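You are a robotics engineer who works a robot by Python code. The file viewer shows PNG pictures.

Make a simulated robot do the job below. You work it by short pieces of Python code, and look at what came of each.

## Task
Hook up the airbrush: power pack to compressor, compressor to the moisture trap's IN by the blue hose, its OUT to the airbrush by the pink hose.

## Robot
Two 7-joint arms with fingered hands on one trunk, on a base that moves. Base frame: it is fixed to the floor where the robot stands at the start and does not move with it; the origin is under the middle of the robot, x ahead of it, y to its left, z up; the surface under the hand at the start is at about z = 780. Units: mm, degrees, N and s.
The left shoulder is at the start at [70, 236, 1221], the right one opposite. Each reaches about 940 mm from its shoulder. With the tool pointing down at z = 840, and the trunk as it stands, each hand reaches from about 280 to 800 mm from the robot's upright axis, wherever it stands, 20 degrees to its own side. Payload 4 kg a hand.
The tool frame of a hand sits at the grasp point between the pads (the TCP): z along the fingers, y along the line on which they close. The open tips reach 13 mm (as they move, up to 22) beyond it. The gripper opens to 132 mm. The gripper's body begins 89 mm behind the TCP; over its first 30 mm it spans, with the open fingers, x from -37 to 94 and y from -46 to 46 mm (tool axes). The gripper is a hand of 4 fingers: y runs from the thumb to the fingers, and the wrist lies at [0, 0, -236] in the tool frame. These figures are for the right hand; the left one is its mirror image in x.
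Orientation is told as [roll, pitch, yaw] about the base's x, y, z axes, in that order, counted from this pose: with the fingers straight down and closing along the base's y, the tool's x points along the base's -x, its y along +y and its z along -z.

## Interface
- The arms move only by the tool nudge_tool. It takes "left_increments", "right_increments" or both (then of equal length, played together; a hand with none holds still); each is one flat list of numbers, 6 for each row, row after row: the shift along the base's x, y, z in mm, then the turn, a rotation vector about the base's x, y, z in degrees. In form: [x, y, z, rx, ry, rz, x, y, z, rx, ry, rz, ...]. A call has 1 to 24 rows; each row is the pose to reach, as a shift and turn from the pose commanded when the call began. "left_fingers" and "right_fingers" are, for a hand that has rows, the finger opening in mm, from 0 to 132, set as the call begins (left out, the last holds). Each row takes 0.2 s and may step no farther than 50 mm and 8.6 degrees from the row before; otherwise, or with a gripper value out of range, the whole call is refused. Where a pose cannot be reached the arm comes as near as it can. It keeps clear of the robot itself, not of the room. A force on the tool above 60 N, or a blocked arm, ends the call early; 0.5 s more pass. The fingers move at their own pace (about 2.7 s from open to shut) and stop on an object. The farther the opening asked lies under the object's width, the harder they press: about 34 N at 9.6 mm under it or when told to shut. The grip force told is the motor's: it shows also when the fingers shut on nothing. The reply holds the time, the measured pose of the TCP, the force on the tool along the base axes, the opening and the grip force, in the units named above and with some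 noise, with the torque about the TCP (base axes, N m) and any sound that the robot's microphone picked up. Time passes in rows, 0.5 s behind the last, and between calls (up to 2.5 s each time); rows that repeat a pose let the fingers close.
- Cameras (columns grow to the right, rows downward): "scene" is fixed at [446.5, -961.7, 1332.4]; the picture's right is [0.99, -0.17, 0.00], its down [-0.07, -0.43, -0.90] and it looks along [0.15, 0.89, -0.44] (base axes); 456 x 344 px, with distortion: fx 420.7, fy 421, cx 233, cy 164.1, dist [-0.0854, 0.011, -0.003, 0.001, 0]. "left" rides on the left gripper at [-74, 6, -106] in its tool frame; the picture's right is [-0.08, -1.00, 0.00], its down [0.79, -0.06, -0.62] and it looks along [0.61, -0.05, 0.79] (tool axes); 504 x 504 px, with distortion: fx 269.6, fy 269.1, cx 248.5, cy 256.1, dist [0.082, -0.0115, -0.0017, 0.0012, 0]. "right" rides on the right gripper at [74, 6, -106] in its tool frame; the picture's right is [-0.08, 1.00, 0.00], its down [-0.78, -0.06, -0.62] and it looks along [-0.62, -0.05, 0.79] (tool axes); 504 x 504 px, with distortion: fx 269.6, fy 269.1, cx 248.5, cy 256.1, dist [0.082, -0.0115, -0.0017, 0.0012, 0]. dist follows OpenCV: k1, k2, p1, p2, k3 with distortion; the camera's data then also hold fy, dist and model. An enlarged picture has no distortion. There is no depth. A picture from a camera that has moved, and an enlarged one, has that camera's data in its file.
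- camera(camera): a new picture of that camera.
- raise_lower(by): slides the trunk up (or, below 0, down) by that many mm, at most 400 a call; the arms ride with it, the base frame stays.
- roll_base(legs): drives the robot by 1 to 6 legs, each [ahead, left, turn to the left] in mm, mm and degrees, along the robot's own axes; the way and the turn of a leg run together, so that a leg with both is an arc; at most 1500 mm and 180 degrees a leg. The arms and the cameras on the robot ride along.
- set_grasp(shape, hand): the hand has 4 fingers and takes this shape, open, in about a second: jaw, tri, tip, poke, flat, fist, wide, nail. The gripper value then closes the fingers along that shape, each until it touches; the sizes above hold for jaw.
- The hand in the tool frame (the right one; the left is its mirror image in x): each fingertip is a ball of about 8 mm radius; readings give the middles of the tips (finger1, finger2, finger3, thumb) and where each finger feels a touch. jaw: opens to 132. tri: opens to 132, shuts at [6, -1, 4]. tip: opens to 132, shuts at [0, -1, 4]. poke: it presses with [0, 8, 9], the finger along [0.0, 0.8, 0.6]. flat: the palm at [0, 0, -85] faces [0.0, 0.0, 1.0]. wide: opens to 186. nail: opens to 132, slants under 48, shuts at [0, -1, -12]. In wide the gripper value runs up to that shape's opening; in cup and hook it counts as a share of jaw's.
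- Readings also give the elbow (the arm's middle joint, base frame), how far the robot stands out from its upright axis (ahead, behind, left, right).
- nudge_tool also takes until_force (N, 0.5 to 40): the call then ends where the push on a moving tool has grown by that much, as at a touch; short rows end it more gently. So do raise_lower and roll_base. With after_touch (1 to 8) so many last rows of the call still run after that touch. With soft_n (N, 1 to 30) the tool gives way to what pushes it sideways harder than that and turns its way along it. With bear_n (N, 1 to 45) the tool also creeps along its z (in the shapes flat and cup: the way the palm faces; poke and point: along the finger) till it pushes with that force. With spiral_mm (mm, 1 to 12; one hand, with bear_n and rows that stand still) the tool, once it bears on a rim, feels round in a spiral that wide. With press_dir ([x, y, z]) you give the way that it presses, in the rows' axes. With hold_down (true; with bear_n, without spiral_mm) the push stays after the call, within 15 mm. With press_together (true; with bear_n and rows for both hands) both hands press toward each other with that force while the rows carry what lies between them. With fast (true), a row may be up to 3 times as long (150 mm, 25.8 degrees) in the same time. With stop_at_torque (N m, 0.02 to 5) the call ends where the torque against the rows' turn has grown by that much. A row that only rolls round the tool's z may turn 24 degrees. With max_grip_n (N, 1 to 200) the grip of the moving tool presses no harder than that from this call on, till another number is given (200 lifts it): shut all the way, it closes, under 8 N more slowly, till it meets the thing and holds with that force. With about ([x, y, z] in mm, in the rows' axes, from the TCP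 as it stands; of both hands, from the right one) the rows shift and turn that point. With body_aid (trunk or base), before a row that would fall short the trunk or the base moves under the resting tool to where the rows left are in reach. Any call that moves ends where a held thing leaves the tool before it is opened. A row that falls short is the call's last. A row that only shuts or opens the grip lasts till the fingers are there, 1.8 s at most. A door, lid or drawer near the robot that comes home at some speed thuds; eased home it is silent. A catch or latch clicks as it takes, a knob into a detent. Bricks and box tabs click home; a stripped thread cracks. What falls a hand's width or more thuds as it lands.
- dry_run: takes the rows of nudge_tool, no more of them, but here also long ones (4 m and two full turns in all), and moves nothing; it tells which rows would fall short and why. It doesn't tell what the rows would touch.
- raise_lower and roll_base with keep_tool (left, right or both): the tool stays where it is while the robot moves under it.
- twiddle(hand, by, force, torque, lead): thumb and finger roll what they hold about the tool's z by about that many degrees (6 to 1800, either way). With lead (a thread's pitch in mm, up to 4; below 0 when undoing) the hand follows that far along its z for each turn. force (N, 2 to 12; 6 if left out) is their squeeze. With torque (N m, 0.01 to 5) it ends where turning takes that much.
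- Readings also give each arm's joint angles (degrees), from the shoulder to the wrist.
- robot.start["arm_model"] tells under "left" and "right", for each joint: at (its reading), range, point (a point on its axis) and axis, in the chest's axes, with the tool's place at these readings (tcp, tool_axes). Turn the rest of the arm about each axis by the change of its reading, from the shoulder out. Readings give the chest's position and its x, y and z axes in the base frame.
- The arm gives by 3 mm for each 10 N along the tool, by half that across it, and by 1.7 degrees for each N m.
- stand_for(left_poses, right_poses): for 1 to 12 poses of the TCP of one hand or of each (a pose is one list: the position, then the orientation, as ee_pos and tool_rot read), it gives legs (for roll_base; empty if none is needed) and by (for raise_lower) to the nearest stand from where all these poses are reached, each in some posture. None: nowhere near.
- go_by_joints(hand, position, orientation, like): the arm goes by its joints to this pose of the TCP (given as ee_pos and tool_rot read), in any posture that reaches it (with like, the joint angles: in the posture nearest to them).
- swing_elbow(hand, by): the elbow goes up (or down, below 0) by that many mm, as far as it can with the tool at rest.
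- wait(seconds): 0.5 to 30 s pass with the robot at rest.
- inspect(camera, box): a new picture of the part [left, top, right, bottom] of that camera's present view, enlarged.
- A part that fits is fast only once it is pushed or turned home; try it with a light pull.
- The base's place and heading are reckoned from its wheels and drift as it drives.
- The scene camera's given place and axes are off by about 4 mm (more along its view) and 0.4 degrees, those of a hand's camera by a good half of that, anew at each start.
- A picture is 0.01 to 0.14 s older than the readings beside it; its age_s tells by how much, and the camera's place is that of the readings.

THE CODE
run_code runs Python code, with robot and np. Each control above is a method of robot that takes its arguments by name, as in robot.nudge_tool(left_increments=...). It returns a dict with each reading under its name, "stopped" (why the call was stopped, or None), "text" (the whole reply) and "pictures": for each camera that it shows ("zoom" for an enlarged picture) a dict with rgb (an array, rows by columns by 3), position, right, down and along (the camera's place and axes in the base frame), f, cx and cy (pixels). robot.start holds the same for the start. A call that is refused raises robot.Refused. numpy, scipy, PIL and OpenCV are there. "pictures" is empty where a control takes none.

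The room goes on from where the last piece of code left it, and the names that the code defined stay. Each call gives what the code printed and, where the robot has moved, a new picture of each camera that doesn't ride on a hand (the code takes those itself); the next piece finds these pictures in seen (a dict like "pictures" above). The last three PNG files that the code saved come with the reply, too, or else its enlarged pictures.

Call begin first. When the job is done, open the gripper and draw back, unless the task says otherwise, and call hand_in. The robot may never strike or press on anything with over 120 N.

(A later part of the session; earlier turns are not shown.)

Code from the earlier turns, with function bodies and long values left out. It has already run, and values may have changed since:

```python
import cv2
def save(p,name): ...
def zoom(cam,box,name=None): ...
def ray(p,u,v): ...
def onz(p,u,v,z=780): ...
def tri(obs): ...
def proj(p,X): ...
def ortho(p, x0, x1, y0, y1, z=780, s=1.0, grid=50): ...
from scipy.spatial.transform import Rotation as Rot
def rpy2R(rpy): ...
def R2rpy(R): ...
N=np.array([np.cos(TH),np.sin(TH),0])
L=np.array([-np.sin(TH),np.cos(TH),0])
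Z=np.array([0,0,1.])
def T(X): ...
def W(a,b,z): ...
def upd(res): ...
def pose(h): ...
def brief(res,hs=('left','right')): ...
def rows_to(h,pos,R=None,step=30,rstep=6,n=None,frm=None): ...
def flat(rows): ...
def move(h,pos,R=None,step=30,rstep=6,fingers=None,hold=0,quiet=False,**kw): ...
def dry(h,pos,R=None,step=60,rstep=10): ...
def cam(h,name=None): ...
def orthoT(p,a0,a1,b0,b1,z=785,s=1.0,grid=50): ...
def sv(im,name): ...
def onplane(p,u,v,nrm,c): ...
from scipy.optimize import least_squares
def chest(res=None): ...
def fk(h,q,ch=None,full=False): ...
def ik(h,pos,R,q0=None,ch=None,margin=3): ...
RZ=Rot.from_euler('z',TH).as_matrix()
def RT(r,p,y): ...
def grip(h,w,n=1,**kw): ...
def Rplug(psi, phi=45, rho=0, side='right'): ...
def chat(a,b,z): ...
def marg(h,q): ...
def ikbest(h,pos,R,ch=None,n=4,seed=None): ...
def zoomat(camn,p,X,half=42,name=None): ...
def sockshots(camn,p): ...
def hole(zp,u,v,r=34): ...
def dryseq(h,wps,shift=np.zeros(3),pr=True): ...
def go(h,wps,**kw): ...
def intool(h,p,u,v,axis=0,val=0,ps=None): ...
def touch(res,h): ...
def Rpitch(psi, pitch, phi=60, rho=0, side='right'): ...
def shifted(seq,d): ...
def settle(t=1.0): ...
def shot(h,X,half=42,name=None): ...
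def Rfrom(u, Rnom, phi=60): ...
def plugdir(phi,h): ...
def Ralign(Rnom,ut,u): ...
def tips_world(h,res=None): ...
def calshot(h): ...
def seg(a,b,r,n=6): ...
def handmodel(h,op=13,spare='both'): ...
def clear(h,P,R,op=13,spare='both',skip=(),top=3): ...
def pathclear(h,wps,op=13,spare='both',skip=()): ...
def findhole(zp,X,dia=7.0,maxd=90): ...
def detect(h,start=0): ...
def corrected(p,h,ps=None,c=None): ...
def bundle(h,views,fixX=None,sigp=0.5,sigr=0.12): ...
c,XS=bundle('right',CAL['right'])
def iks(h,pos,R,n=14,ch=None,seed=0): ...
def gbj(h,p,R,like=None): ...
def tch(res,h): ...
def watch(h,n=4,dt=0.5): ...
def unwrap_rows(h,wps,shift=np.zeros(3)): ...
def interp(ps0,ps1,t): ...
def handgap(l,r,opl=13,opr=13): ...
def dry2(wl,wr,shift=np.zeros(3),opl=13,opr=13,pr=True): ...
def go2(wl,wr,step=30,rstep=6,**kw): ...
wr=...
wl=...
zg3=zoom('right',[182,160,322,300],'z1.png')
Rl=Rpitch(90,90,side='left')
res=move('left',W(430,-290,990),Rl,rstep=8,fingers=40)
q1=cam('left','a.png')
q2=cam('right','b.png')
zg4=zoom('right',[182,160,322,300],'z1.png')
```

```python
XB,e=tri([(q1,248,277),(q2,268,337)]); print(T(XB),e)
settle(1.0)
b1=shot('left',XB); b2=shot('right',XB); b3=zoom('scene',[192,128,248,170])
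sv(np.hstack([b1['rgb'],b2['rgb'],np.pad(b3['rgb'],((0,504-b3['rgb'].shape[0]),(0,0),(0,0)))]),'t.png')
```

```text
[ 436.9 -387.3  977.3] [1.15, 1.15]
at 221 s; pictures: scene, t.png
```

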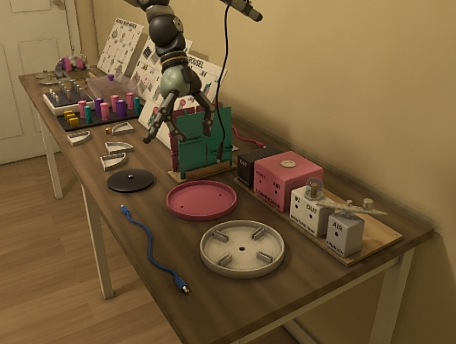

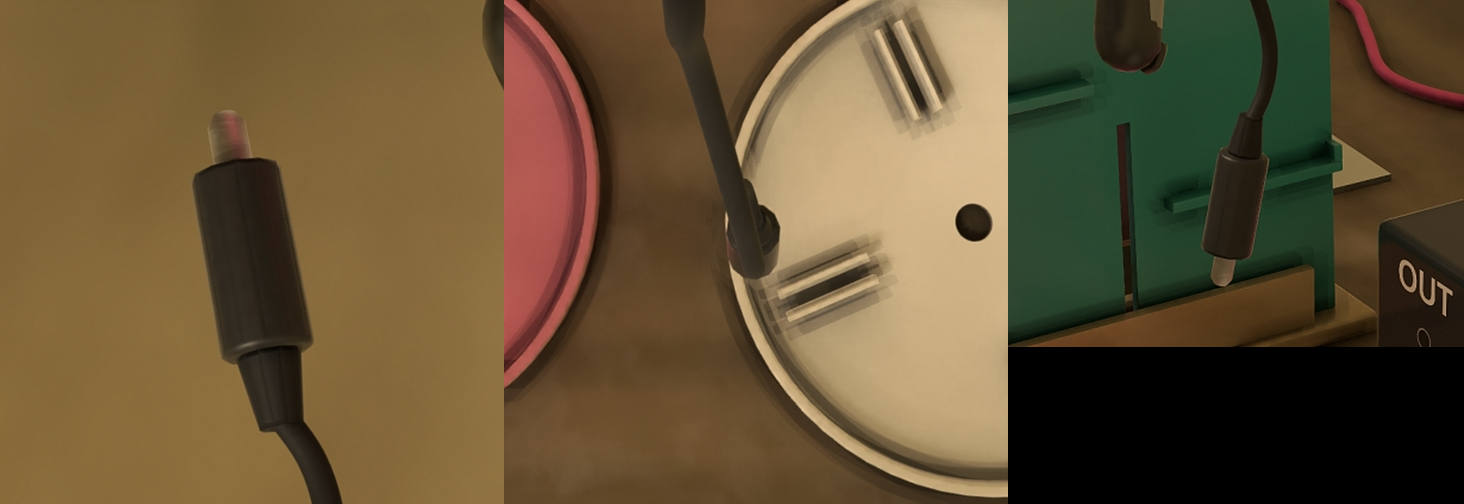

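```python
b2c=corrected(b2,'right')
Xr,e=tri([(b1,266,350),(b2c,250,229)]); print(T(Xr),e)
Xf,e=tri([(b1,235,174),(b2c,249,250)]); print(T(Xf),e)
bb=(Xr@L+Xf@L)/2
ptsB=[onplane(b1,u,v,L,bb) for u,v in [(226,113),(235,174),(266,350),(280,427)]]; print([T(x) for x in ptsB])
uB=ptsB[0]-ptsB[3]; uB/=np.linalg.norm(uB); print(RZ.T@uB)
RgL=Ralign(Rl,plugdir(60,'left'),uB); GB=ptsB[1]-uB*18.5; PINL=np.array([0,-0.3,4.0]); PgL=GB-RgL@PINL; print(T(PgL))
go('left',[(PgL+W(0,40,0),RgL)],step=25)
move('left',PgL,RgL,step=8,hold=4,fingers=26,quiet=True); move('left',PgL,RgL,hold=3)
zgl=zoom('left',[178,160,318,300],'z1.png'); zgl['pose']=pose('left')
zr=shot('right',GB,half=42,name='z2.png')
tw=tips_world('left'); print(proj(zgl,[tw[1],tw[3]]),proj(zgl,ptsB)); print('top view',proj(corrected(zr,'right'),[tw[1],tw[3],GB]))
```

```text
[ 439.1 -387.3  991.4] [0.17, 0.17]
[ 434.2 -386.8  966.4] [0.45, 0.45]
[array([ 432.1, -387.1,  957.2]), array([ 433.7, -387.1,  966.4]), array([ 438.9, -387.1,  991.4]), array([ 441.2, -387.1, 1001.8])]
[-1.99553248e-01  1.20438729e-17 -9.79886984e-01]
[ 437.8 -385.1  987.9]
left T [ 437.5 -346.2  986.6] rot [13.6, 29.3, 119.5] F [ 0.3 -0.4 -0.4] M [0.02, -0.03, 0.02] w 40.4 g 0.0
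  > right_touch: [-, [-0.1, 7.6, 4.8], -, [-0.1, -5.9, 3.4]]
  > left joints allow a turn about the tool's z of: [170.0, -240.0]
left T [ 438.4 -384.8  988.9] rot [13.1, 29.4, 119.4] F [-0.8 -0.7 -0.1] M [0.0, -0.05, 0.01] w 25.2 g 0.2
  > left_mean force: [-0.33, 0.32, 0.31]
  > right_mean force: [0.07, 0.22, -0.28]
  > right_touch: [-, [0.2, 6.9, 5.1], -, [-0.5, -5.4, 3.9]]
  > left joints allow a turn about the tool's z of: [180.0, -250.0]
[[ 96.78567435 269.66671151]
 [417.4580785  291.42616236]] [[260.18201739 106.00531541]
 [256.44710072 159.99402018]
 [250.217087   322.87783032]
 [247.81253884 397.27595888]]
top view [[260.39833634 332.34546838]
 [245.60310458 144.21542701]
 [252.32711037 240.35648789]]
at 226 s; pictures: scene, z1.png, z2.png
```

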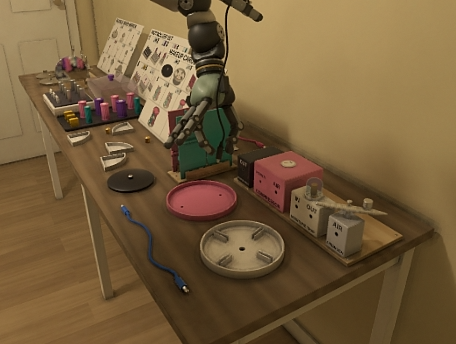

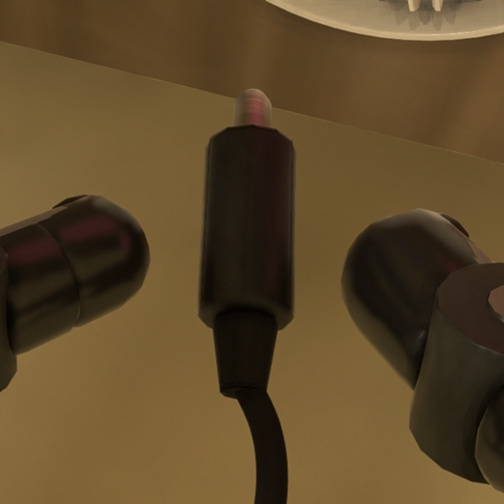

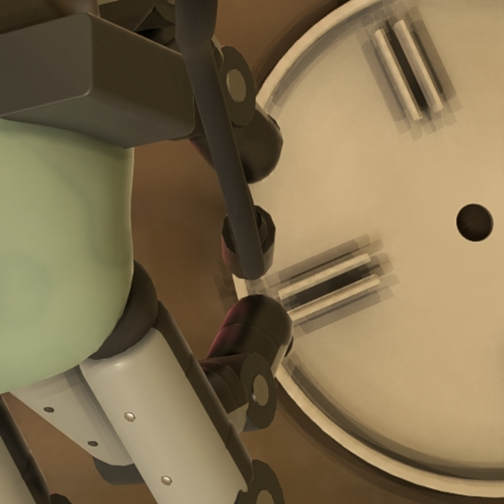

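```python
P,R=pose('left')
move('left',P+W(0,1.6,1.0),R,hold=3,quiet=True)
zr=shot('right',GB,half=42)
res=grip('left',0,n=1,max_grip_n=5); brief(res); touch(res,'left')
zgl2=zoom('left',[178,160,318,300]); zgl2['pose']=pose('left')
zr2=shot('right',GB,half=42)
sv(np.hstack([zr['rgb'],zr2['rgb'],zgl2['rgb']]),'t.png')
```

```text
left T [ 437.5 -383.8  989.8] rot [13.1, 29.4, 119.4] F [0.8 0.5 0.2] M [0.02, 0.0, 0.0] w 8.4 g 4.2
right T [ 480.5 -382.4 1269.1] rot [-0.2, 55.1, -157.8] F [ 0.6 -0.2 -0.3] M [0.02, 0.04, 0.01] w 7.9 g 4.8
  > left_mean force: [0.08, -0.09, 0.03]
  > left_touch: [-, [-0.4, 5.8, 5.1], -, [-0.7, -7.0, 4.2]]
  > right_mean force: [-0.02, -0.08, -0.2]
  > right_touch: [-, [0.5, 7.4, 5.2], -, [-0.2, -4.7, 4.1]]
  > left joints allow a turn about the tool's z of: [180.0, -250.0]
['left_fingertips: [[-22.5, 94.9, -5.8], [0.2, 11.9, 5.0], [22.6, 93.9, -5.2], [0.2, -14.4, 4.1]]', 'left_touch: [-, [-0.4, 5.8, 5.1], -, [-0.7, -7.0, 4.2]]']
at 228 s; pictures: scene, t.png
```

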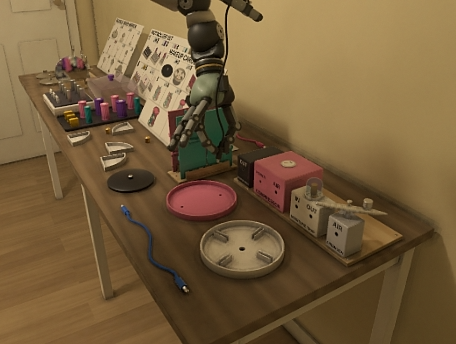

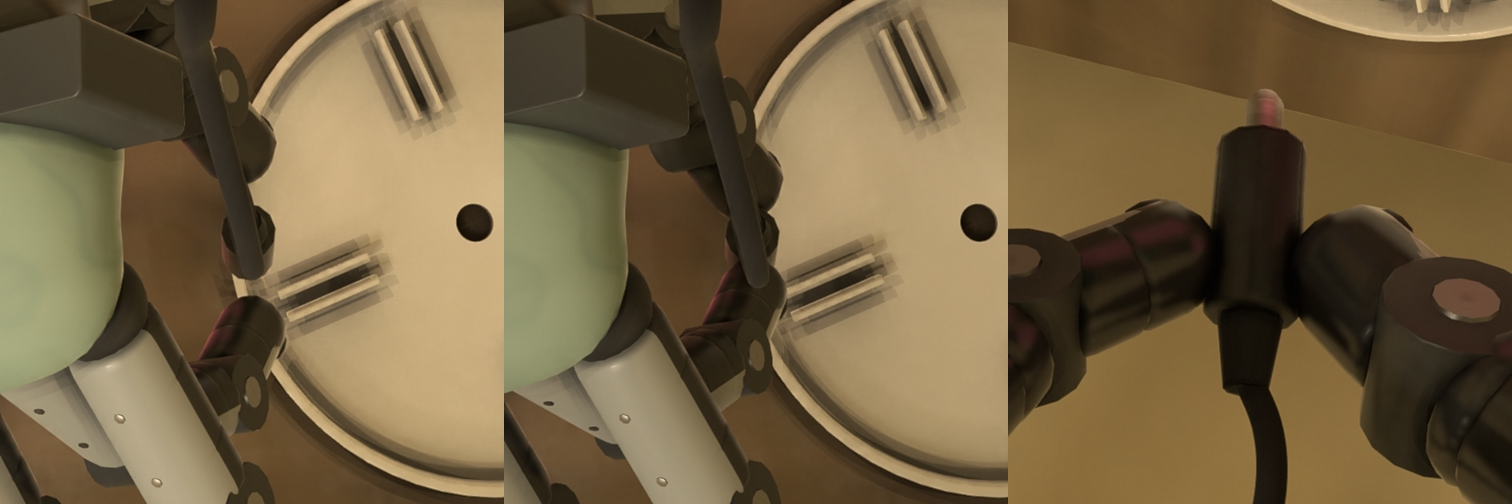

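```python
RLi=Rplug(0,60,15,'left'); RRi=Rplug(0,60,0,'right')
l0=pose('left'); r0=pose('right')
def gd(R0_,R1,t): return interp((np.zeros(3),R0_),(np.zeros(3),R1),t)[1]
wl=[(W(450,-300,1050),gd(l0[1],RLi,0.3)),(W(480,-265,1080),gd(l0[1],RLi,0.65)),(W(510,-260,1100),RLi)]
wr=[(W(490,-430,1240),RRi),(W(500,-445,1180),RRi),(W(510,-440,1100),RRi)]
dry2(wl,wr)
for dz in (200,120):
    print('trunk down',dz)
    wl2=wl+[(W(530,-240,860+dz),RLi),(W(577,-240,839+dz),RLi),(W(500,-240,900+dz),RLi)]
    wr2=wr+[(W(520,-410,870+dz),RRi),(W(520,-410,870+dz),RRi),(W(520,-410,870+dz),RRi)]
    dry2(wl2,wr2,pr=False) and print('ok')
    dryseq('right',wr+[(W(520,-410,870+dz),RRi),(W(577,-318,839+dz),RRi)])
for rho in (0,15,25,35):
    print(rho,clear('left',W(571,-240,839),Rplug(0,60,rho,'left'),13,'both'),clear('left',W(571,-240,839),Rplug(0,60,rho,'left'),25,'in'))
```

```text
every row is in reach
gap,dist [(28, 234), (9, 207), (10, 180)]
L [('rack', 121, 63), ('rack', 104, 36), ('rack', 101, 20)]
R [('dome', 312, 20), ('dome', 253, 20), ('dome', 177, 20)]
trunk down 200
ok
right hand would fall short: row 5 (row 5: the arm would meet the other arm; short by 11.0 mm and 0.0 degrees; the last pose is in reach with the trunk moved by -250.0 mm; with body_aid the robot looks for a place from which the rows are in reach)
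trunk down 120
ok
right hand would fall short: row 5 (row 5: the arm would meet the other arm; short by 100.0 mm and 0.0 degrees; the last pose is in reach with the trunk moved by -300.0 mm; with body_aid the robot looks for a place from which the rows are in reach)
0 [('rack', 0, 44), ('pack', 12, 0), ('rackbase', 15, 28)] [('pack', 12, 0), ('pink', 22, 22), ('rackbase', 23, 20)]
15 [('rack', 0, 28), ('pack', 12, 0), ('pink', 26, 13)] [('pack', 12, 0), ('rack', 21, 20), ('pink', 25, 13)]
25 [('rack', 3, 28), ('pack', 12, 0), ('pink', 21, 13)] [('pack', 12, 0), ('pink', 19, 13), ('rack', 22, 20)]
35 [('rack', 10, 28), ('pack', 12, 0), ('pink', 16, 14)] [('pack', 12, 0), ('pink', 13, 14), ('rack', 26, 20)]
at 228 s; pictures: scene
```

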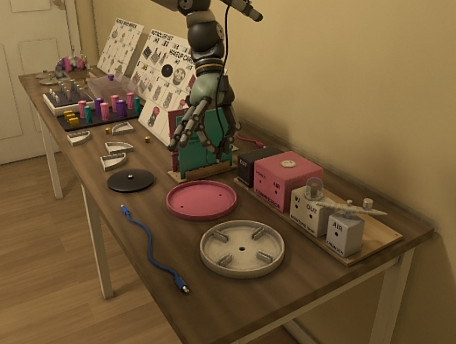

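```python
RLi=Rplug(0,60,25,'left'); RRw=Rplug(25,60,0,'right')
wl=[(W(450,-300,1050),gd(l0[1],RLi,0.3)),(W(480,-270,1080),gd(l0[1],RLi,0.65)),(W(510,-250,1080),RLi)]
wr=[(W(490,-430,1240),Rplug(10,60)),(W(495,-440,1180),RRw),(W(490,-415,1100),RRw)]
ok=dry2(wl,wr)
dz=200
print(dry2(wl+[(W(577,-240,839+dz),RLi)],wr+[(W(500,-400,880+dz),RRw)]))
```

```text
every row is in reach
gap,dist [(28, 234), (21, 198), (19, 167)]
L [('rack', 121, 63), ('rack', 112, 36), ('rack', 103, 20)]
R [('dome', 307, 20), ('dome', 243, 20), ('dome', 170, 20)]
every row is in reach
gap,dist [(28, 234), (21, 198), (19, 167), (25, 182)]
L [('rack', 121, 63), ('rack', 112, 36), ('rack', 103, 20), ('rack', 69, 20)]
R [('dome', 307, 20), ('dome', 243, 20), ('dome', 170, 20), ('dome', 148, 20)]
True
at 228 s; pictures: scene
```

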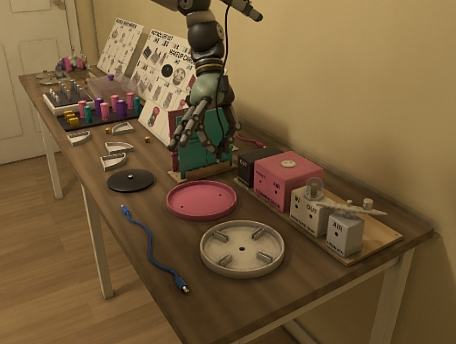

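```python
go2(wl,wr,step=30,rstep=7)
res=upd(robot.raise_lower(by=-200)); brief(res); print(T(res['chest position']))
q1=cam('left','a.png');q2=cam('right','b.png')
```

```text
left T [ 508.9 -247.7 1079.5] rot [43.8, -51.6, -14.5] F [ 0.5 -0.1  0.1] M [-0.01, -0.01, 0.0] w 8.2 g 5.1
right T [ 491.1 -412.9 1100. ] rot [-0.2, 59.9, -132.8] F [0.6 1.  0.2] M [0.0, 0.01, -0.01] w 7.9 g 5.1
  > left_touch: [-, [0.4, 5.6, 5.5], -, [1.0, -7.7, 4.3]]
  > right_touch: [-, [0.0, 6.7, 5.0], -, [0.6, -6.2, 4.2]]
  > left joints allow a turn about the tool's z of: [90.0, -360.0]
  > right joints allow a turn about the tool's z of: [360.0, 0.0]
[93.3, -11.7, -134.3, 86.0, -77.4, -51.3, -82.4] [95.8, 46.0, -139.1, 114.6, 15.7, -38.9, -173.1]
left T [ 506.8 -250.   881.5] rot [43.6, -51.6, -14.3] F [-0.  -0.3 -0.4] M [0.01, -0.01, 0.0] w 8.2 g 4.7
right T [ 489.5 -413.7  900.5] rot [-0.2, 59.9, -132.8] F [-0.7 -0.5 -0.6] M [-0.01, 0.01, 0.07] w 7.9 g 4.8
  > left_touch: [-, [0.2, 5.5, 4.5], -, [0.3, -6.9, 3.6]]
  > right_touch: [-, [0.0, 7.1, 5.0], -, [0.1, -5.9, 4.4]]
[-135.5 -284.6 1248.5]
at 236 s; pictures: scene, a.png, b.png
```

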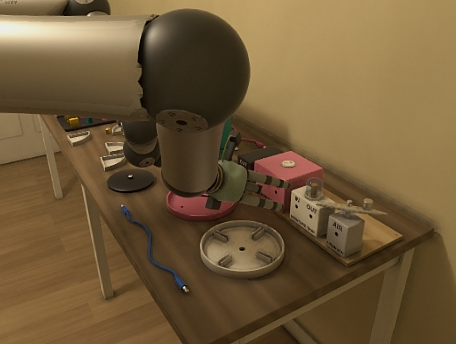

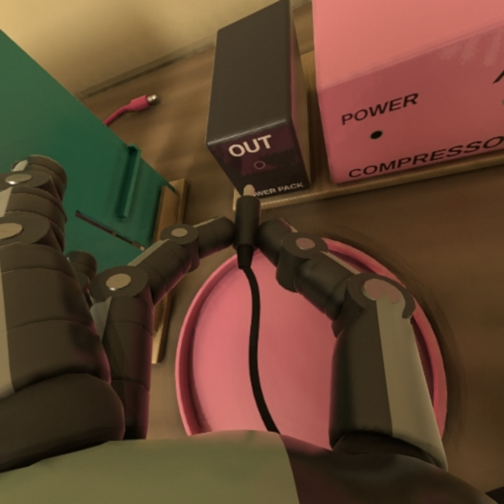

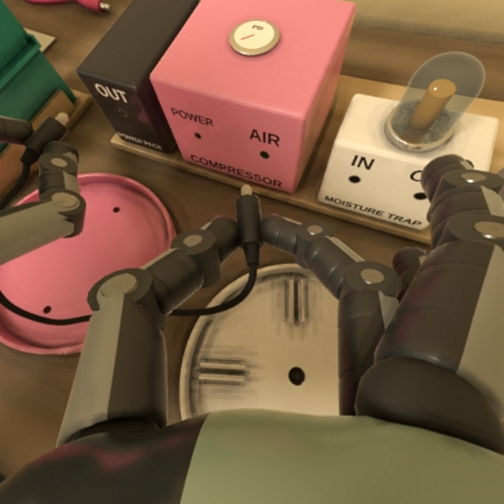

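```python
SK={'pOUT':W(592.7,-242,836.8)}; SK.update(XS)
PINL=np.array([0,-0.7,4.3]); tipL=PINL+plugdir(60,'left')*28.5
Pl=SK['pOUT']-N*15-RLi@tipL
go2([(Pl,RLi)],[(W(515,-402,885),Rplug(22,60))],step=15)
settle(0.5)
def pairshots(X,half=42,name='t.png'):
    a=shot('left',X,half); b=shot('right',X,half); 
    return a,b
aL,aR=pairshots(SK['pOUT']-N*22,50)
def show(*zs,name='t.png',s=1.5):
    sv(np.hstack([cv2.resize(z if isinstance(z,np.ndarray) else z['rgb'],None,fx=s,fy=s,interpolation=cv2.INTER_CUBIC) for z in zs]),name)
def bright(z,g=0.6): return (255*(z['rgb']/255.)**g).astype(np.uint8)
show(bright(aL),bright(aR))
```

```text
left T [ 547.8 -243.   839.1] rot [43.0, -52.0, -13.4] F [-0.2  0.3  0.3] M [0.05, 0.05, 0.01] w 8.2 g 4.5
right T [ 516.9 -401.7  885.4] rot [0.3, 60.1, -135.3] F [ 0.  -0.2 -0.5] M [0.01, -0.02, -0.02] w 7.1 g 5.1
  > left_touch: [-, [-0.2, 5.8, 5.1], -, [0.0, -7.4, 4.2]]
  > right_touch: [-, [0.1, 7.6, 5.4], -, [0.1, -6.0, 4.9]]
  > left joints allow a turn about the tool's z of: [80.0, -360.0]
  > right joints allow a turn about the tool's z of: [360.0, -10.0]
[83.6, -4.2, -127.8, 75.2, -62.3, -60.4, -106.8] [92.8, 40.4, -137.3, 108.4, 14.3, -41.2, -168.2]
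at 238 s; pictures: scene, t.png
```

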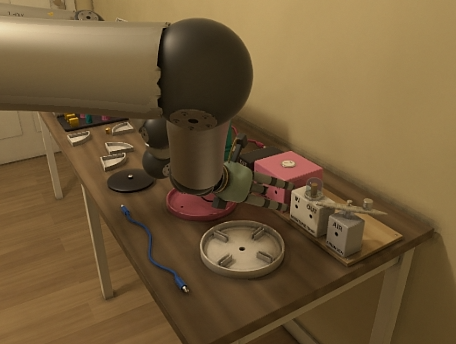

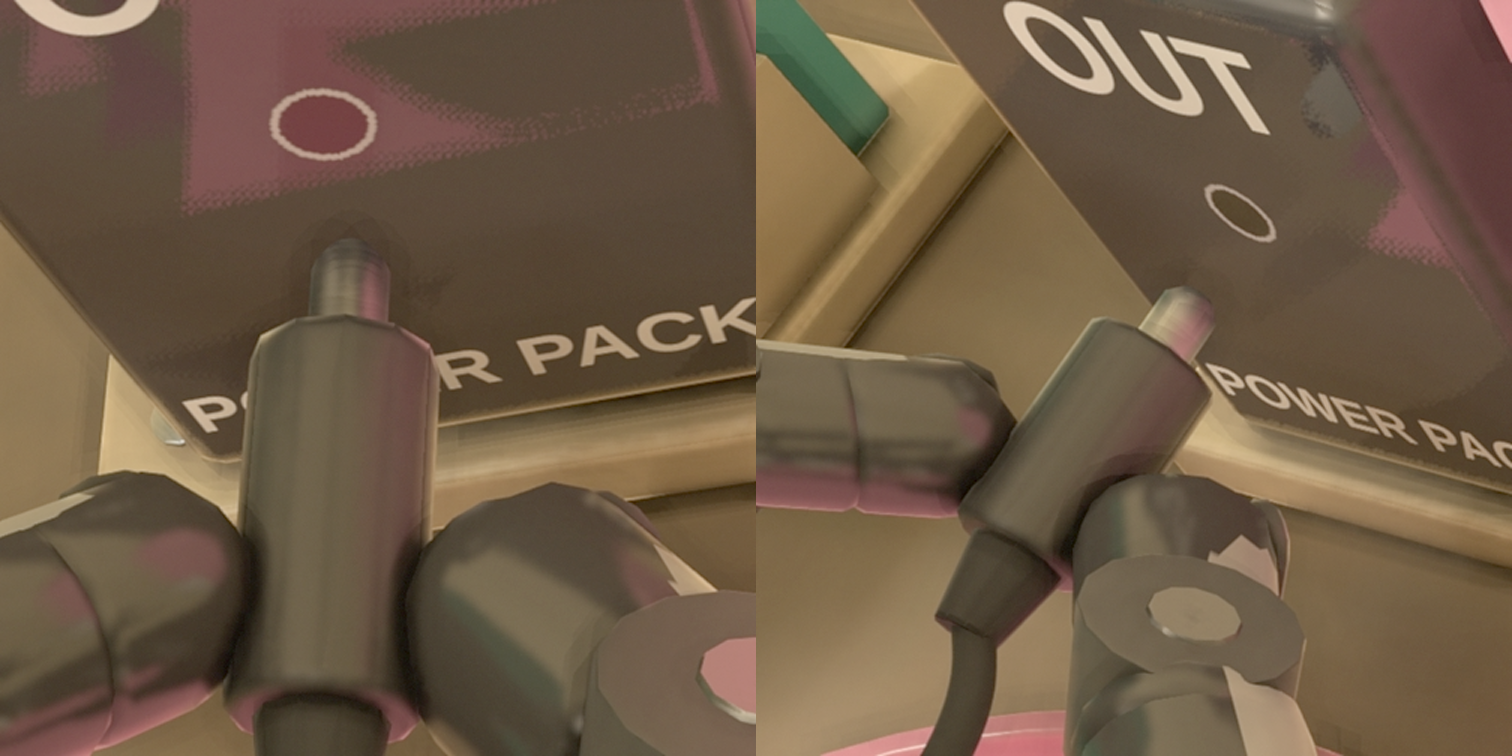

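```python
PLUG={'black':dict(rt=2.7,lt=10.0,rtip=1.7,r=6.5,rch=5.9,lb=26.0),'hose':dict(rt=3.3,lt=14.0,rtip=2.2,r=6.75,rch=6.1,lb=26.0)}
def basis(u):
    e1=np.cross(u,Z); e1/=np.linalg.norm(e1); return e1,np.cross(e1,u)
def anchor(p,uv,X):
    # shift the camera so that its ray through uv meets X
    o,d=ray(p,*uv); q=dict(p); q['position']=o+((X-o)-d*((X-o)@d)); return q
def fitplug(views,F0,u0,kind,prior=None,free_r=False):
    m=dict(PLUG[kind]); th=np.linspace(0,2*np.pi,180,endpoint=False)
    e1,e2=basis(u0)
    def un(x): u=u0+e1*x[3]+e2*x[4]; return F0+x[:3],u/np.linalg.norm(u)
    def f(x):
        F,u=un(x); a1,a2=basis(u); r=[]
        rb=m['r']+(x[5] if free_r else 0); rt=m['rt']+(x[6] if free_r else 0)
        for p,pts in views:
            for lab,uu,vv in pts:
                o,d=ray(p,uu,vv)
                if lab in('side','tside'):
                    n=np.cross(d,u); n/=np.linalg.norm(n); r.append((abs((o-F)@n)-(rb if lab=='side' else rt))/0.15)
                else:
                    s,rr={'tip':(m['lt'],m['rtip']),'front':(0,m['rch']),'rear':(-m['lb'],m['rch'])}[lab]
                    C=F+u*s+rr*(np.outer(np.cos(th),a1)+np.outer(np.sin(th),a2))-o
                    dd=np.linalg.norm(np.cross(C,d),axis=1); t=(F+u*s-o); 
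                    # signed: outward along the image of the axis
                    w=u-d*(u@d); w/=np.linalg.norm(w); lat=np.cross(d,w)
                    i=np.argmin(np.abs(C@lat)+1e3*((C@w)<(t@w))); r.append((C[i]@w)/0.3)
        if prior is not None:
            Pc,sd=prior; v=(Pc-F); v=v-u*(v@u); r+=list(v/sd)
        r+=[x[3]/0.15,x[4]/0.15]
        if free_r: r+=[x[5]/0.15,x[6]/0.2]
        return np.array(r)
    s=least_squares(f,np.zeros(7 if free_r else 5),diff_step=None,x_scale=[1,1,1,.03,.03]+([.2,.2] if free_r else []))
    cov=np.linalg.inv(s.jac.T@s.jac); F,u=un(s.x)
    print('res',np.round(s.fun,1)); print('sd',np.round(np.sqrt(np.diag(RZ.T@cov[:3,:3]@RZ)),2),np.round(np.degrees(np.sqrt(np.diag(cov)[3:5])),1),np.round(s.x[5:],2))
    return F,u
def overlay(p,F,u,kind,s=1.5,hole=None):
    m=PLUG[kind]; im=cv2.resize(bright(p),None,fx=s,fy=s,interpolation=cv2.INTER_CUBIC); a1,a2=basis(u); th=np.linspace(0,2*np.pi,40)
    for ss,rr in [(m['lt'],m['rtip']),(m['lt']-1.8,m['rt']),(-0.6,m['r']),(-m['lb']+0.6,m['r']),(-m['lb']-10,3)]:
        c=proj(p,F+u*ss+rr*(np.outer(np.cos(th),a1)+np.outer(np.sin(th),a2))); cv2.polylines(im,[np.round(((c+.5)*s-.5)*16).astype(np.int32)],True,(0,255,0),1,cv2.LINE_AA,shift=4)
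    if hole is not None:
        c=(proj(p,hole)[0]+.5)*s-.5; cv2.drawMarker(im,(int(round(c[0])),int(round(c[1]))),(0,255,255),0,12,1)
    return im
def sc(pts,s=1.5,dx=0): return [(l,(u-dx+.5)/s-.5,(v+.5)/s-.5) for l,u,v in pts]
def sc1(u,v,s=1.5,dx=0): return ((u-dx+.5)/s-.5,(v+.5)/s-.5)
hl=sc1(323.5,124.5); hr=sc1(1240.5,213,dx=756); aRc=corrected(aR,'right')
print('hole',T(onplane(aL,*hl,N,592.7)),T(onplane(aRc,*hr,N,592.7)))
Hh=onplane(aRc,*hr,N,592.7); aLc=anchor(aL,hl,Hh)
pl=sc([('side',249,380),('side',244,480),('side',438,380),('side',434,520),('tside',311,290),('tside',389,290),('tip',349,239),('front',345,315)])
pr=sc([('side',1060,355),('side',1020,420),('side',975,490),('side',1200,412),('side',1170,460),('tside',1150,310),('tside',1208,337),('tip',1196,291),('front',1160,342)],dx=756)
P,R=pose('left'); u0=R@plugdir(60,'left'); F0=P+R@PINL+u0*18.5
F,u=fitplug([(aLc,pl),(aRc,pr)],F0,u0,'black',free_r=True)
print('front',T(F),'nominal',T(F0),'tip-hole',T(F+u*10-Hh),'dir',np.round(RZ.T@u,3))
sv(np.hstack([overlay(aLc,F,u,'black',hole=Hh),overlay(aRc,F,u,'black',hole=Hh)]),'t.png')
```

```text
hole [ 592.7 -237.   837.8] [ 592.7 -240.3  834.5]
res [ 0.8  0.4  0.1 -0.5 -1.1  0.6  1.2 -1.   2.5 -0.2 -2.2 -1.6 -0.5 -0.7
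  1.3  1.3 -1.4 -0.  -0.  -1.2  0.1]
sd [0.2  0.12 0.16] [0.7 0.9] [-0.19  0.03]
front [ 570.  -243.6  836. ] nominal [ 569.9 -242.6  837.1] tip-hole [-12.7  -3.2   1.5] dir [1.    0.008 0.001]
at 238 s; pictures: t.png
```

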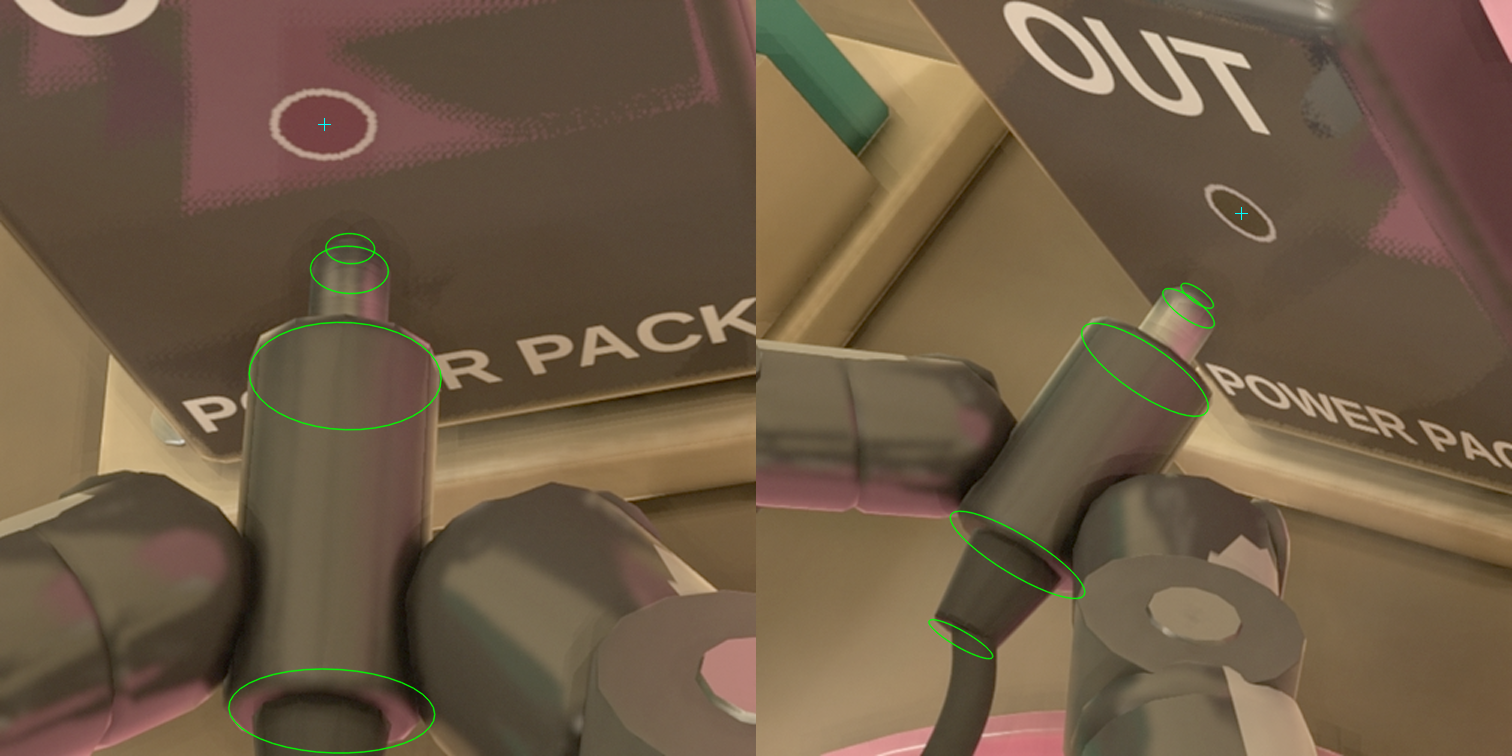

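```python
PLUG['black'].update(r=6.3,rch=5.75,lt=9.2,lb=25.5,rt=2.73)
def nudge(h,d,n=None,hold=2,rv=(0,0,0),**kw):
    d=W(*d); rv=W(*rv); n=n or max(1,int(np.ceil(np.linalg.norm(d)/6)))
    rows=[np.r_[d,rv]*(i+1)/n for i in range(n)]; rows+=[rows[-1]]*hold
    return upd(robot.nudge_tool(**{h+'_increments':flat(rows)},**kw))
P0_,R0_=pose('left')
res=nudge('left',(8.5,3.2,-1.5)); brief(res,['left']); print(T(pose('left')[0]-P0_))
aL,aR=pairshots(Hh-N*16,50)
show(bright(aL),bright(aR))
```

```text
left T [ 556.8 -239.   837.6] rot [43.0, -52.0, -13.5] F [-0.1 -0.9  0. ] M [-0.01, -0.01, -0.01] w 8.2 g 4.9
  > left_mean force: [0.06, -0.02, -0.22]
  > left_touch: [-, [-0.8, 5.9, 5.1], -, [-0.3, -7.4, 4.5]]
  > right_mean force: [-0.29, -0.11, 0.0]
  > right_touch: [-, [-0.2, 7.3, 5.3], -, [0.1, -6.1, 3.5]]
  > left joints allow a turn about the tool's z of: [80.0, -360.0]
[ 9.1  4.  -1.7]
at 239 s; pictures: scene, t.png
```

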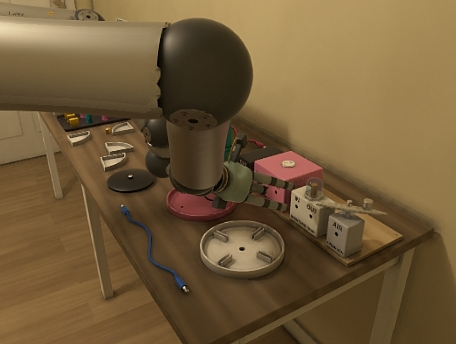

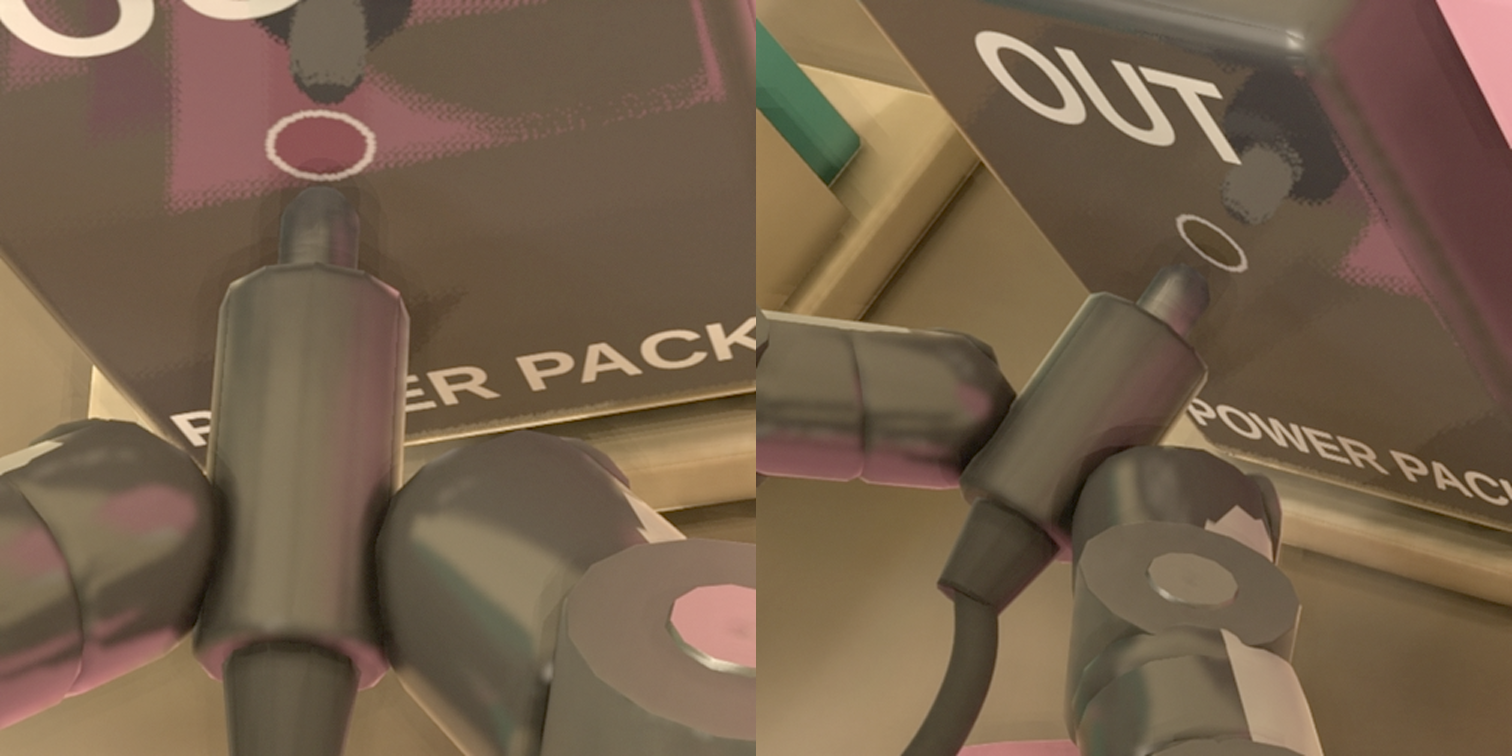

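```python
res=grip('left',0,n=2,max_grip_n=20)
Pa=pose('left')[0]
res=nudge('left',(15,0.2,0),n=15,hold=0,until_force=5); brief(res,['left']); print('went',T(pose('left')[0]-Pa))
aL,aR=pairshots(Hh-N*12,50)
show(bright(aL),bright(aR))
```

```text
STOPPED: stopped in row 12 (left hand): the force on the tool changed by as much as was asked; the commanded pose now lies on the row's line, as far along as the tool got
left T [ 566.  -239.2  836.5] rot [43.0, -52.0, -13.4] F [-1.2  1.2  0.3] M [0.04, -0.02, 0.03] w 9.3 g 20.1
  > left_touch: [-, [0.1, 6.9, 5.1], -, [0.4, -6.2, 4.1]]
  > right_touch: [-, [0.1, 6.7, 4.7], -, [0.3, -6.1, 3.8]]
  > left joints allow a turn about the tool's z of: [80.0, -360.0]
  > stopped in row 12 (left hand): the force on the tool changed by as much as was asked; the commanded pose now lies on the row's line, as far along as the tool got
went [ 9.4 -0.1 -0.9]
at 243 s; pictures: scene, t.png
```

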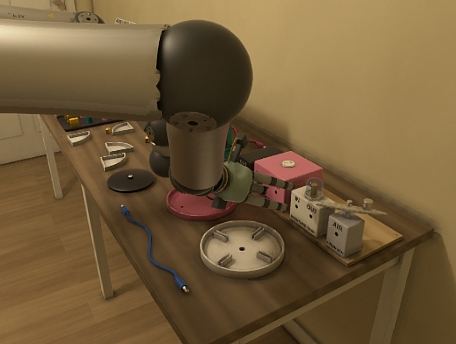

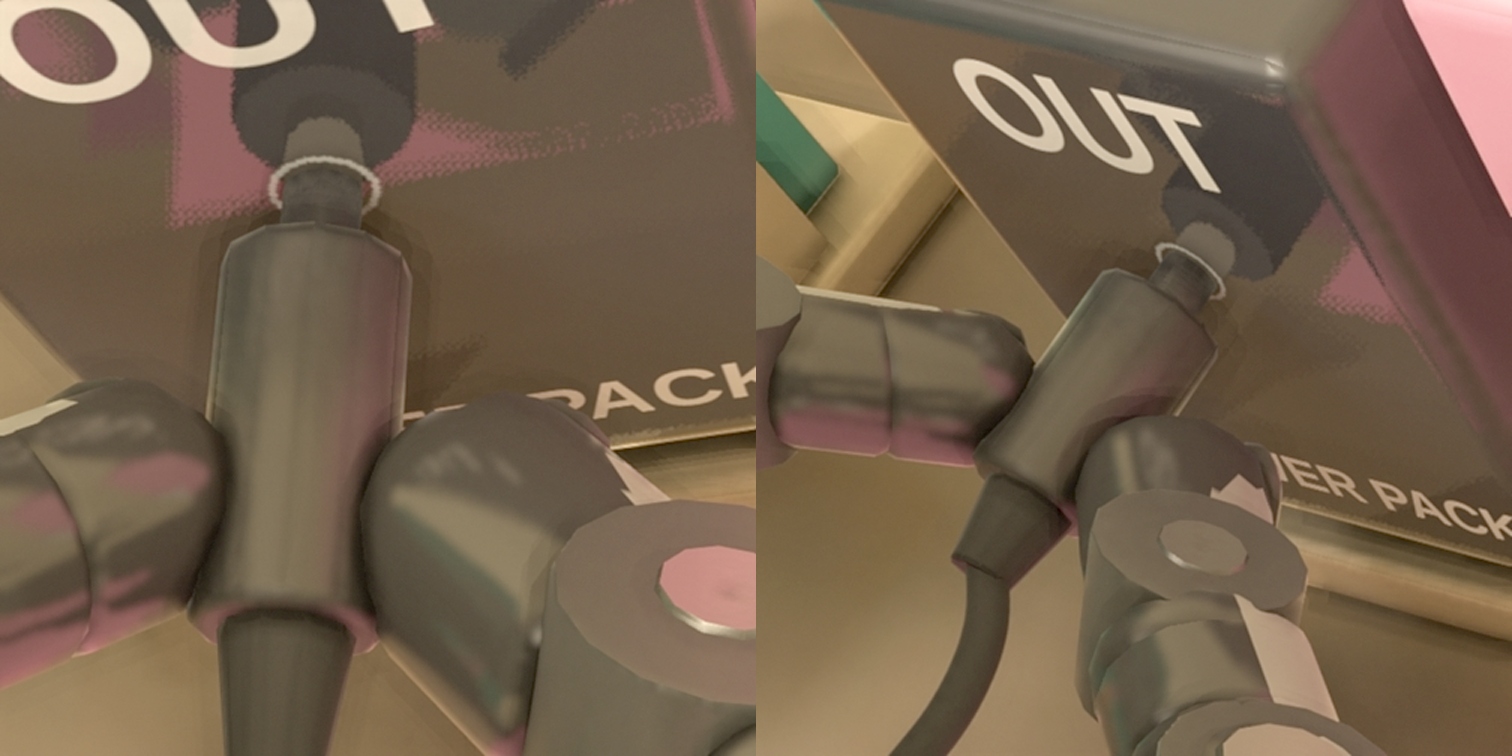

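```python
res=nudge('left',(11,0,0),n=11,hold=0,until_force=13); brief(res,['left']); print('went',T(pose('left')[0]-Pa))
aL,aR=pairshots(Hh-N*10,50)
show(bright(aL),bright(aR))
```

```text
left T [ 571.  -238.7  835.1] rot [42.9, -51.7, -13.5] F [-12.9   1.1   2. ] M [-0.02, -0.03, 0.08] w 9.9 g 20.0
  > left_touch: [-, [0.4, 7.1, 4.1], -, [0.7, -6.0, 2.9]]
  > right_touch: [-, [-0.3, 7.2, 5.2], -, [0.3, -5.8, 4.4]]
  > left joints allow a turn about the tool's z of: [70.0, -360.0]
went [14.4  0.4 -2.3]
at 246 s; pictures: scene, t.png
```

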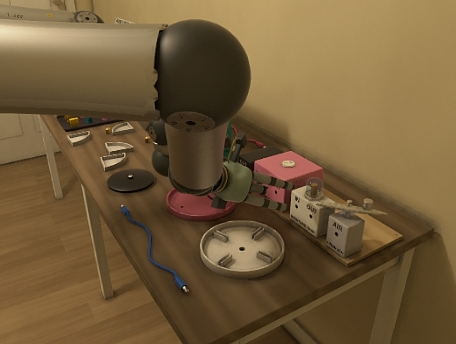

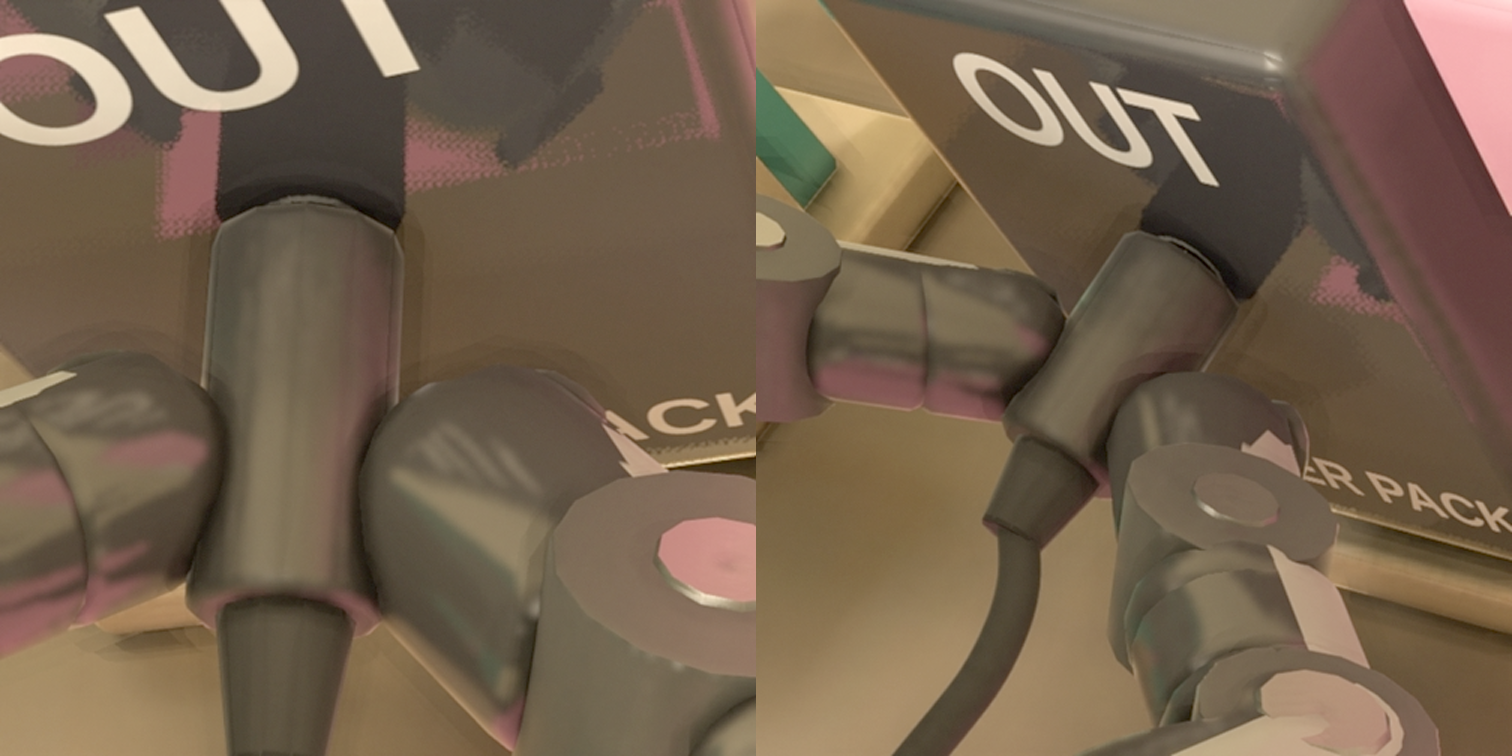

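```python
res=nudge('left',(0,0,1.8),n=2,hold=1,max_grip_n=26,left_fingers=0); brief(res,['left']); print('went',T(pose('left')[0]-Pa))
res=nudge('left',(3,0,0.8),n=3,hold=1); brief(res,['left']); print('went',T(pose('left')[0]-Pa))
aL,aR=pairshots(Hh-N*10,50)
show(bright(aL),bright(aR))
```

```text
left T [ 571.9 -239.   838.4] rot [42.8, -51.5, -13.4] F [-8.7  0.9  0. ] M [-0.01, 0.01, 0.05] w 10.0 g 26.1
  > left_touch: [-, [-0.1, 6.5, 3.6], -, [0.4, -5.8, 3.2]]
  > right_touch: [-, [-0.1, 7.3, 5.1], -, [-0.2, -5.8, 4.1]]
  > left joints allow a turn about the tool's z of: [70.0, -360.0]
  > heard: snap
went [15.2  0.1  1. ]
left T [ 572.  -240.7  837.7] rot [42.8, -51.5, -13.4] F [-13.9   1.7  -1.1] M [0.03, 0.02, 0.1] w 10.0 g 26.2
  > left_touch: [-, [0.1, 6.2, 4.4], -, [0.0, -6.4, 3.4]]
  > right_touch: [-, [-0.2, 6.3, 4.9], -, [0.3, -5.6, 4.5]]
  > left joints allow a turn about the tool's z of: [70.0, -360.0]
went [15.4 -1.6  0.3]
at 247 s; pictures: scene, t.png
```

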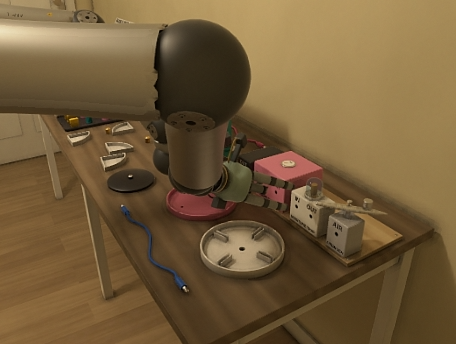

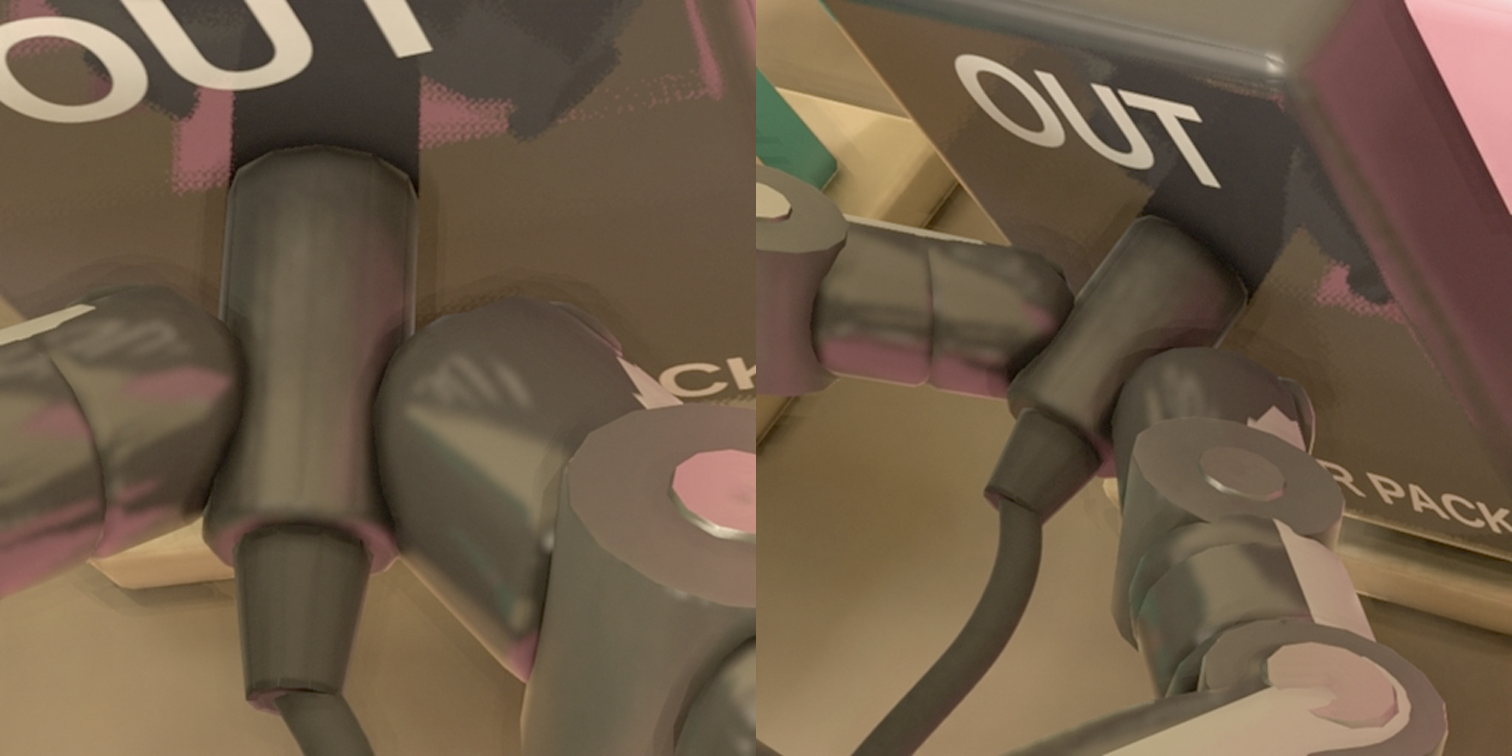

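```python
res=nudge('left',(-5.5,0.5,-0.8),n=4,hold=2); brief(res,['left']); print('went',T(pose('left')[0]-Pa))
res=nudge('left',(-1.5,0,0),n=2,hold=2); brief(res,['left']); print('went',T(pose('left')[0]-Pa))
```

```text
left T [ 572.6 -239.8  837.4] rot [42.8, -51.7, -13.4] F [-5.7  0.3 -0.3] M [-0.01, -0.01, 0.11] w 9.9 g 25.9
  > left_mean force: [-5.44, -1.96, -0.48]
  > left_touch: [-, [-0.7, 7.7, 4.2], -, [0.5, -6.1, 2.3]]
  > right_mean force: [0.28, 0.3, -0.13]
  > right_touch: [-, [0.1, 6.7, 4.7], -, [-0.4, -6.1, 3.5]]
  > left joints allow a turn about the tool's z of: [70.0, -360.0]
went [16.  -0.7  0. ]
left T [ 572.4 -239.6  837.3] rot [42.9, -51.8, -13.4] F [-2.3 -0.5 -0.3] M [0.02, -0.01, 0.04] w 9.9 g 26.2
  > left_mean force: [-2.32, -1.67, 0.47]
  > left_touch: [-, [-0.3, 6.3, 3.8], -, [0.4, -6.2, 2.9]]
  > right_mean force: [0.16, -0.05, 0.09]
  > right_touch: [-, [-0.1, 6.6, 5.0], -, [0.1, -5.5, 4.0]]
  > left joints allow a turn about the tool's z of: [70.0, -360.0]
went [15.7 -0.5 -0.1]
at 249 s; pictures: scene
```

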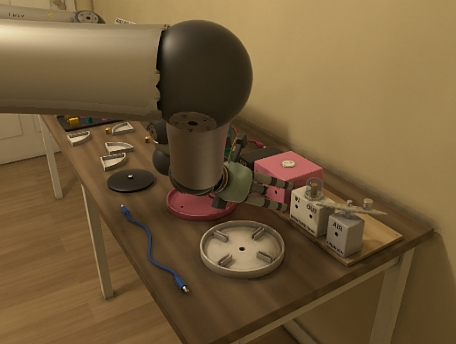

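```python
res=nudge('left',(-2.2,-0.3,0),n=2,hold=2); brief(res,['left']); print('went',T(pose('left')[0]-Pa))
res=nudge('left',(1.0,0,0),n=1,hold=0)
res=grip('left',24,max_grip_n=200); brief(res,['left']); touch(res,'left')
aL,aR=pairshots(Hh-N*10,50)
show(bright(aL),bright(aR))
cam('left','a.png');
```

```text
left T [ 570.9 -239.1  837.2] rot [42.9, -51.8, -13.5] F [ 2.3 -1.3 -0.3] M [0.0, 0.01, 0.01] w 9.5 g 25.9
  > left_mean force: [2.94, -0.76, 0.02]
  > left_touch: [-, [-0.2, 5.6, 3.7], -, [0.1, -6.3, 3.2]]
  > right_mean force: [-0.01, -0.04, -0.12]
  > right_touch: [-, [-0.2, 6.8, 5.1], -, [-0.1, -6.2, 3.9]]
  > left joints allow a turn about the tool's z of: [70.0, -360.0]
went [14.2  0.1 -0.2]
left T [ 572.  -238.   838.4] rot [43.0, -51.8, -13.5] F [-0.2  0.5 -0.1] M [-0.01, -0.03, 0.0] w 25.8 g 0.0
  > left_mean force: [-0.43, -0.96, 0.31]
  > right_mean force: [-0.05, -0.05, 0.05]
  > right_touch: [-, [0.2, 6.7, 5.7], -, [0.0, -6.5, 4.2]]
  > left joints allow a turn about the tool's z of: [70.0, -360.0]
['left_fingertips: [[-23.5, 100.2, -11.1], [-0.5, 20.3, 4.9], [23.1, 100.7, -10.5], [-0.1, -22.0, 3.4]]']
at 252 s; pictures: scene, t.png, a.png
```

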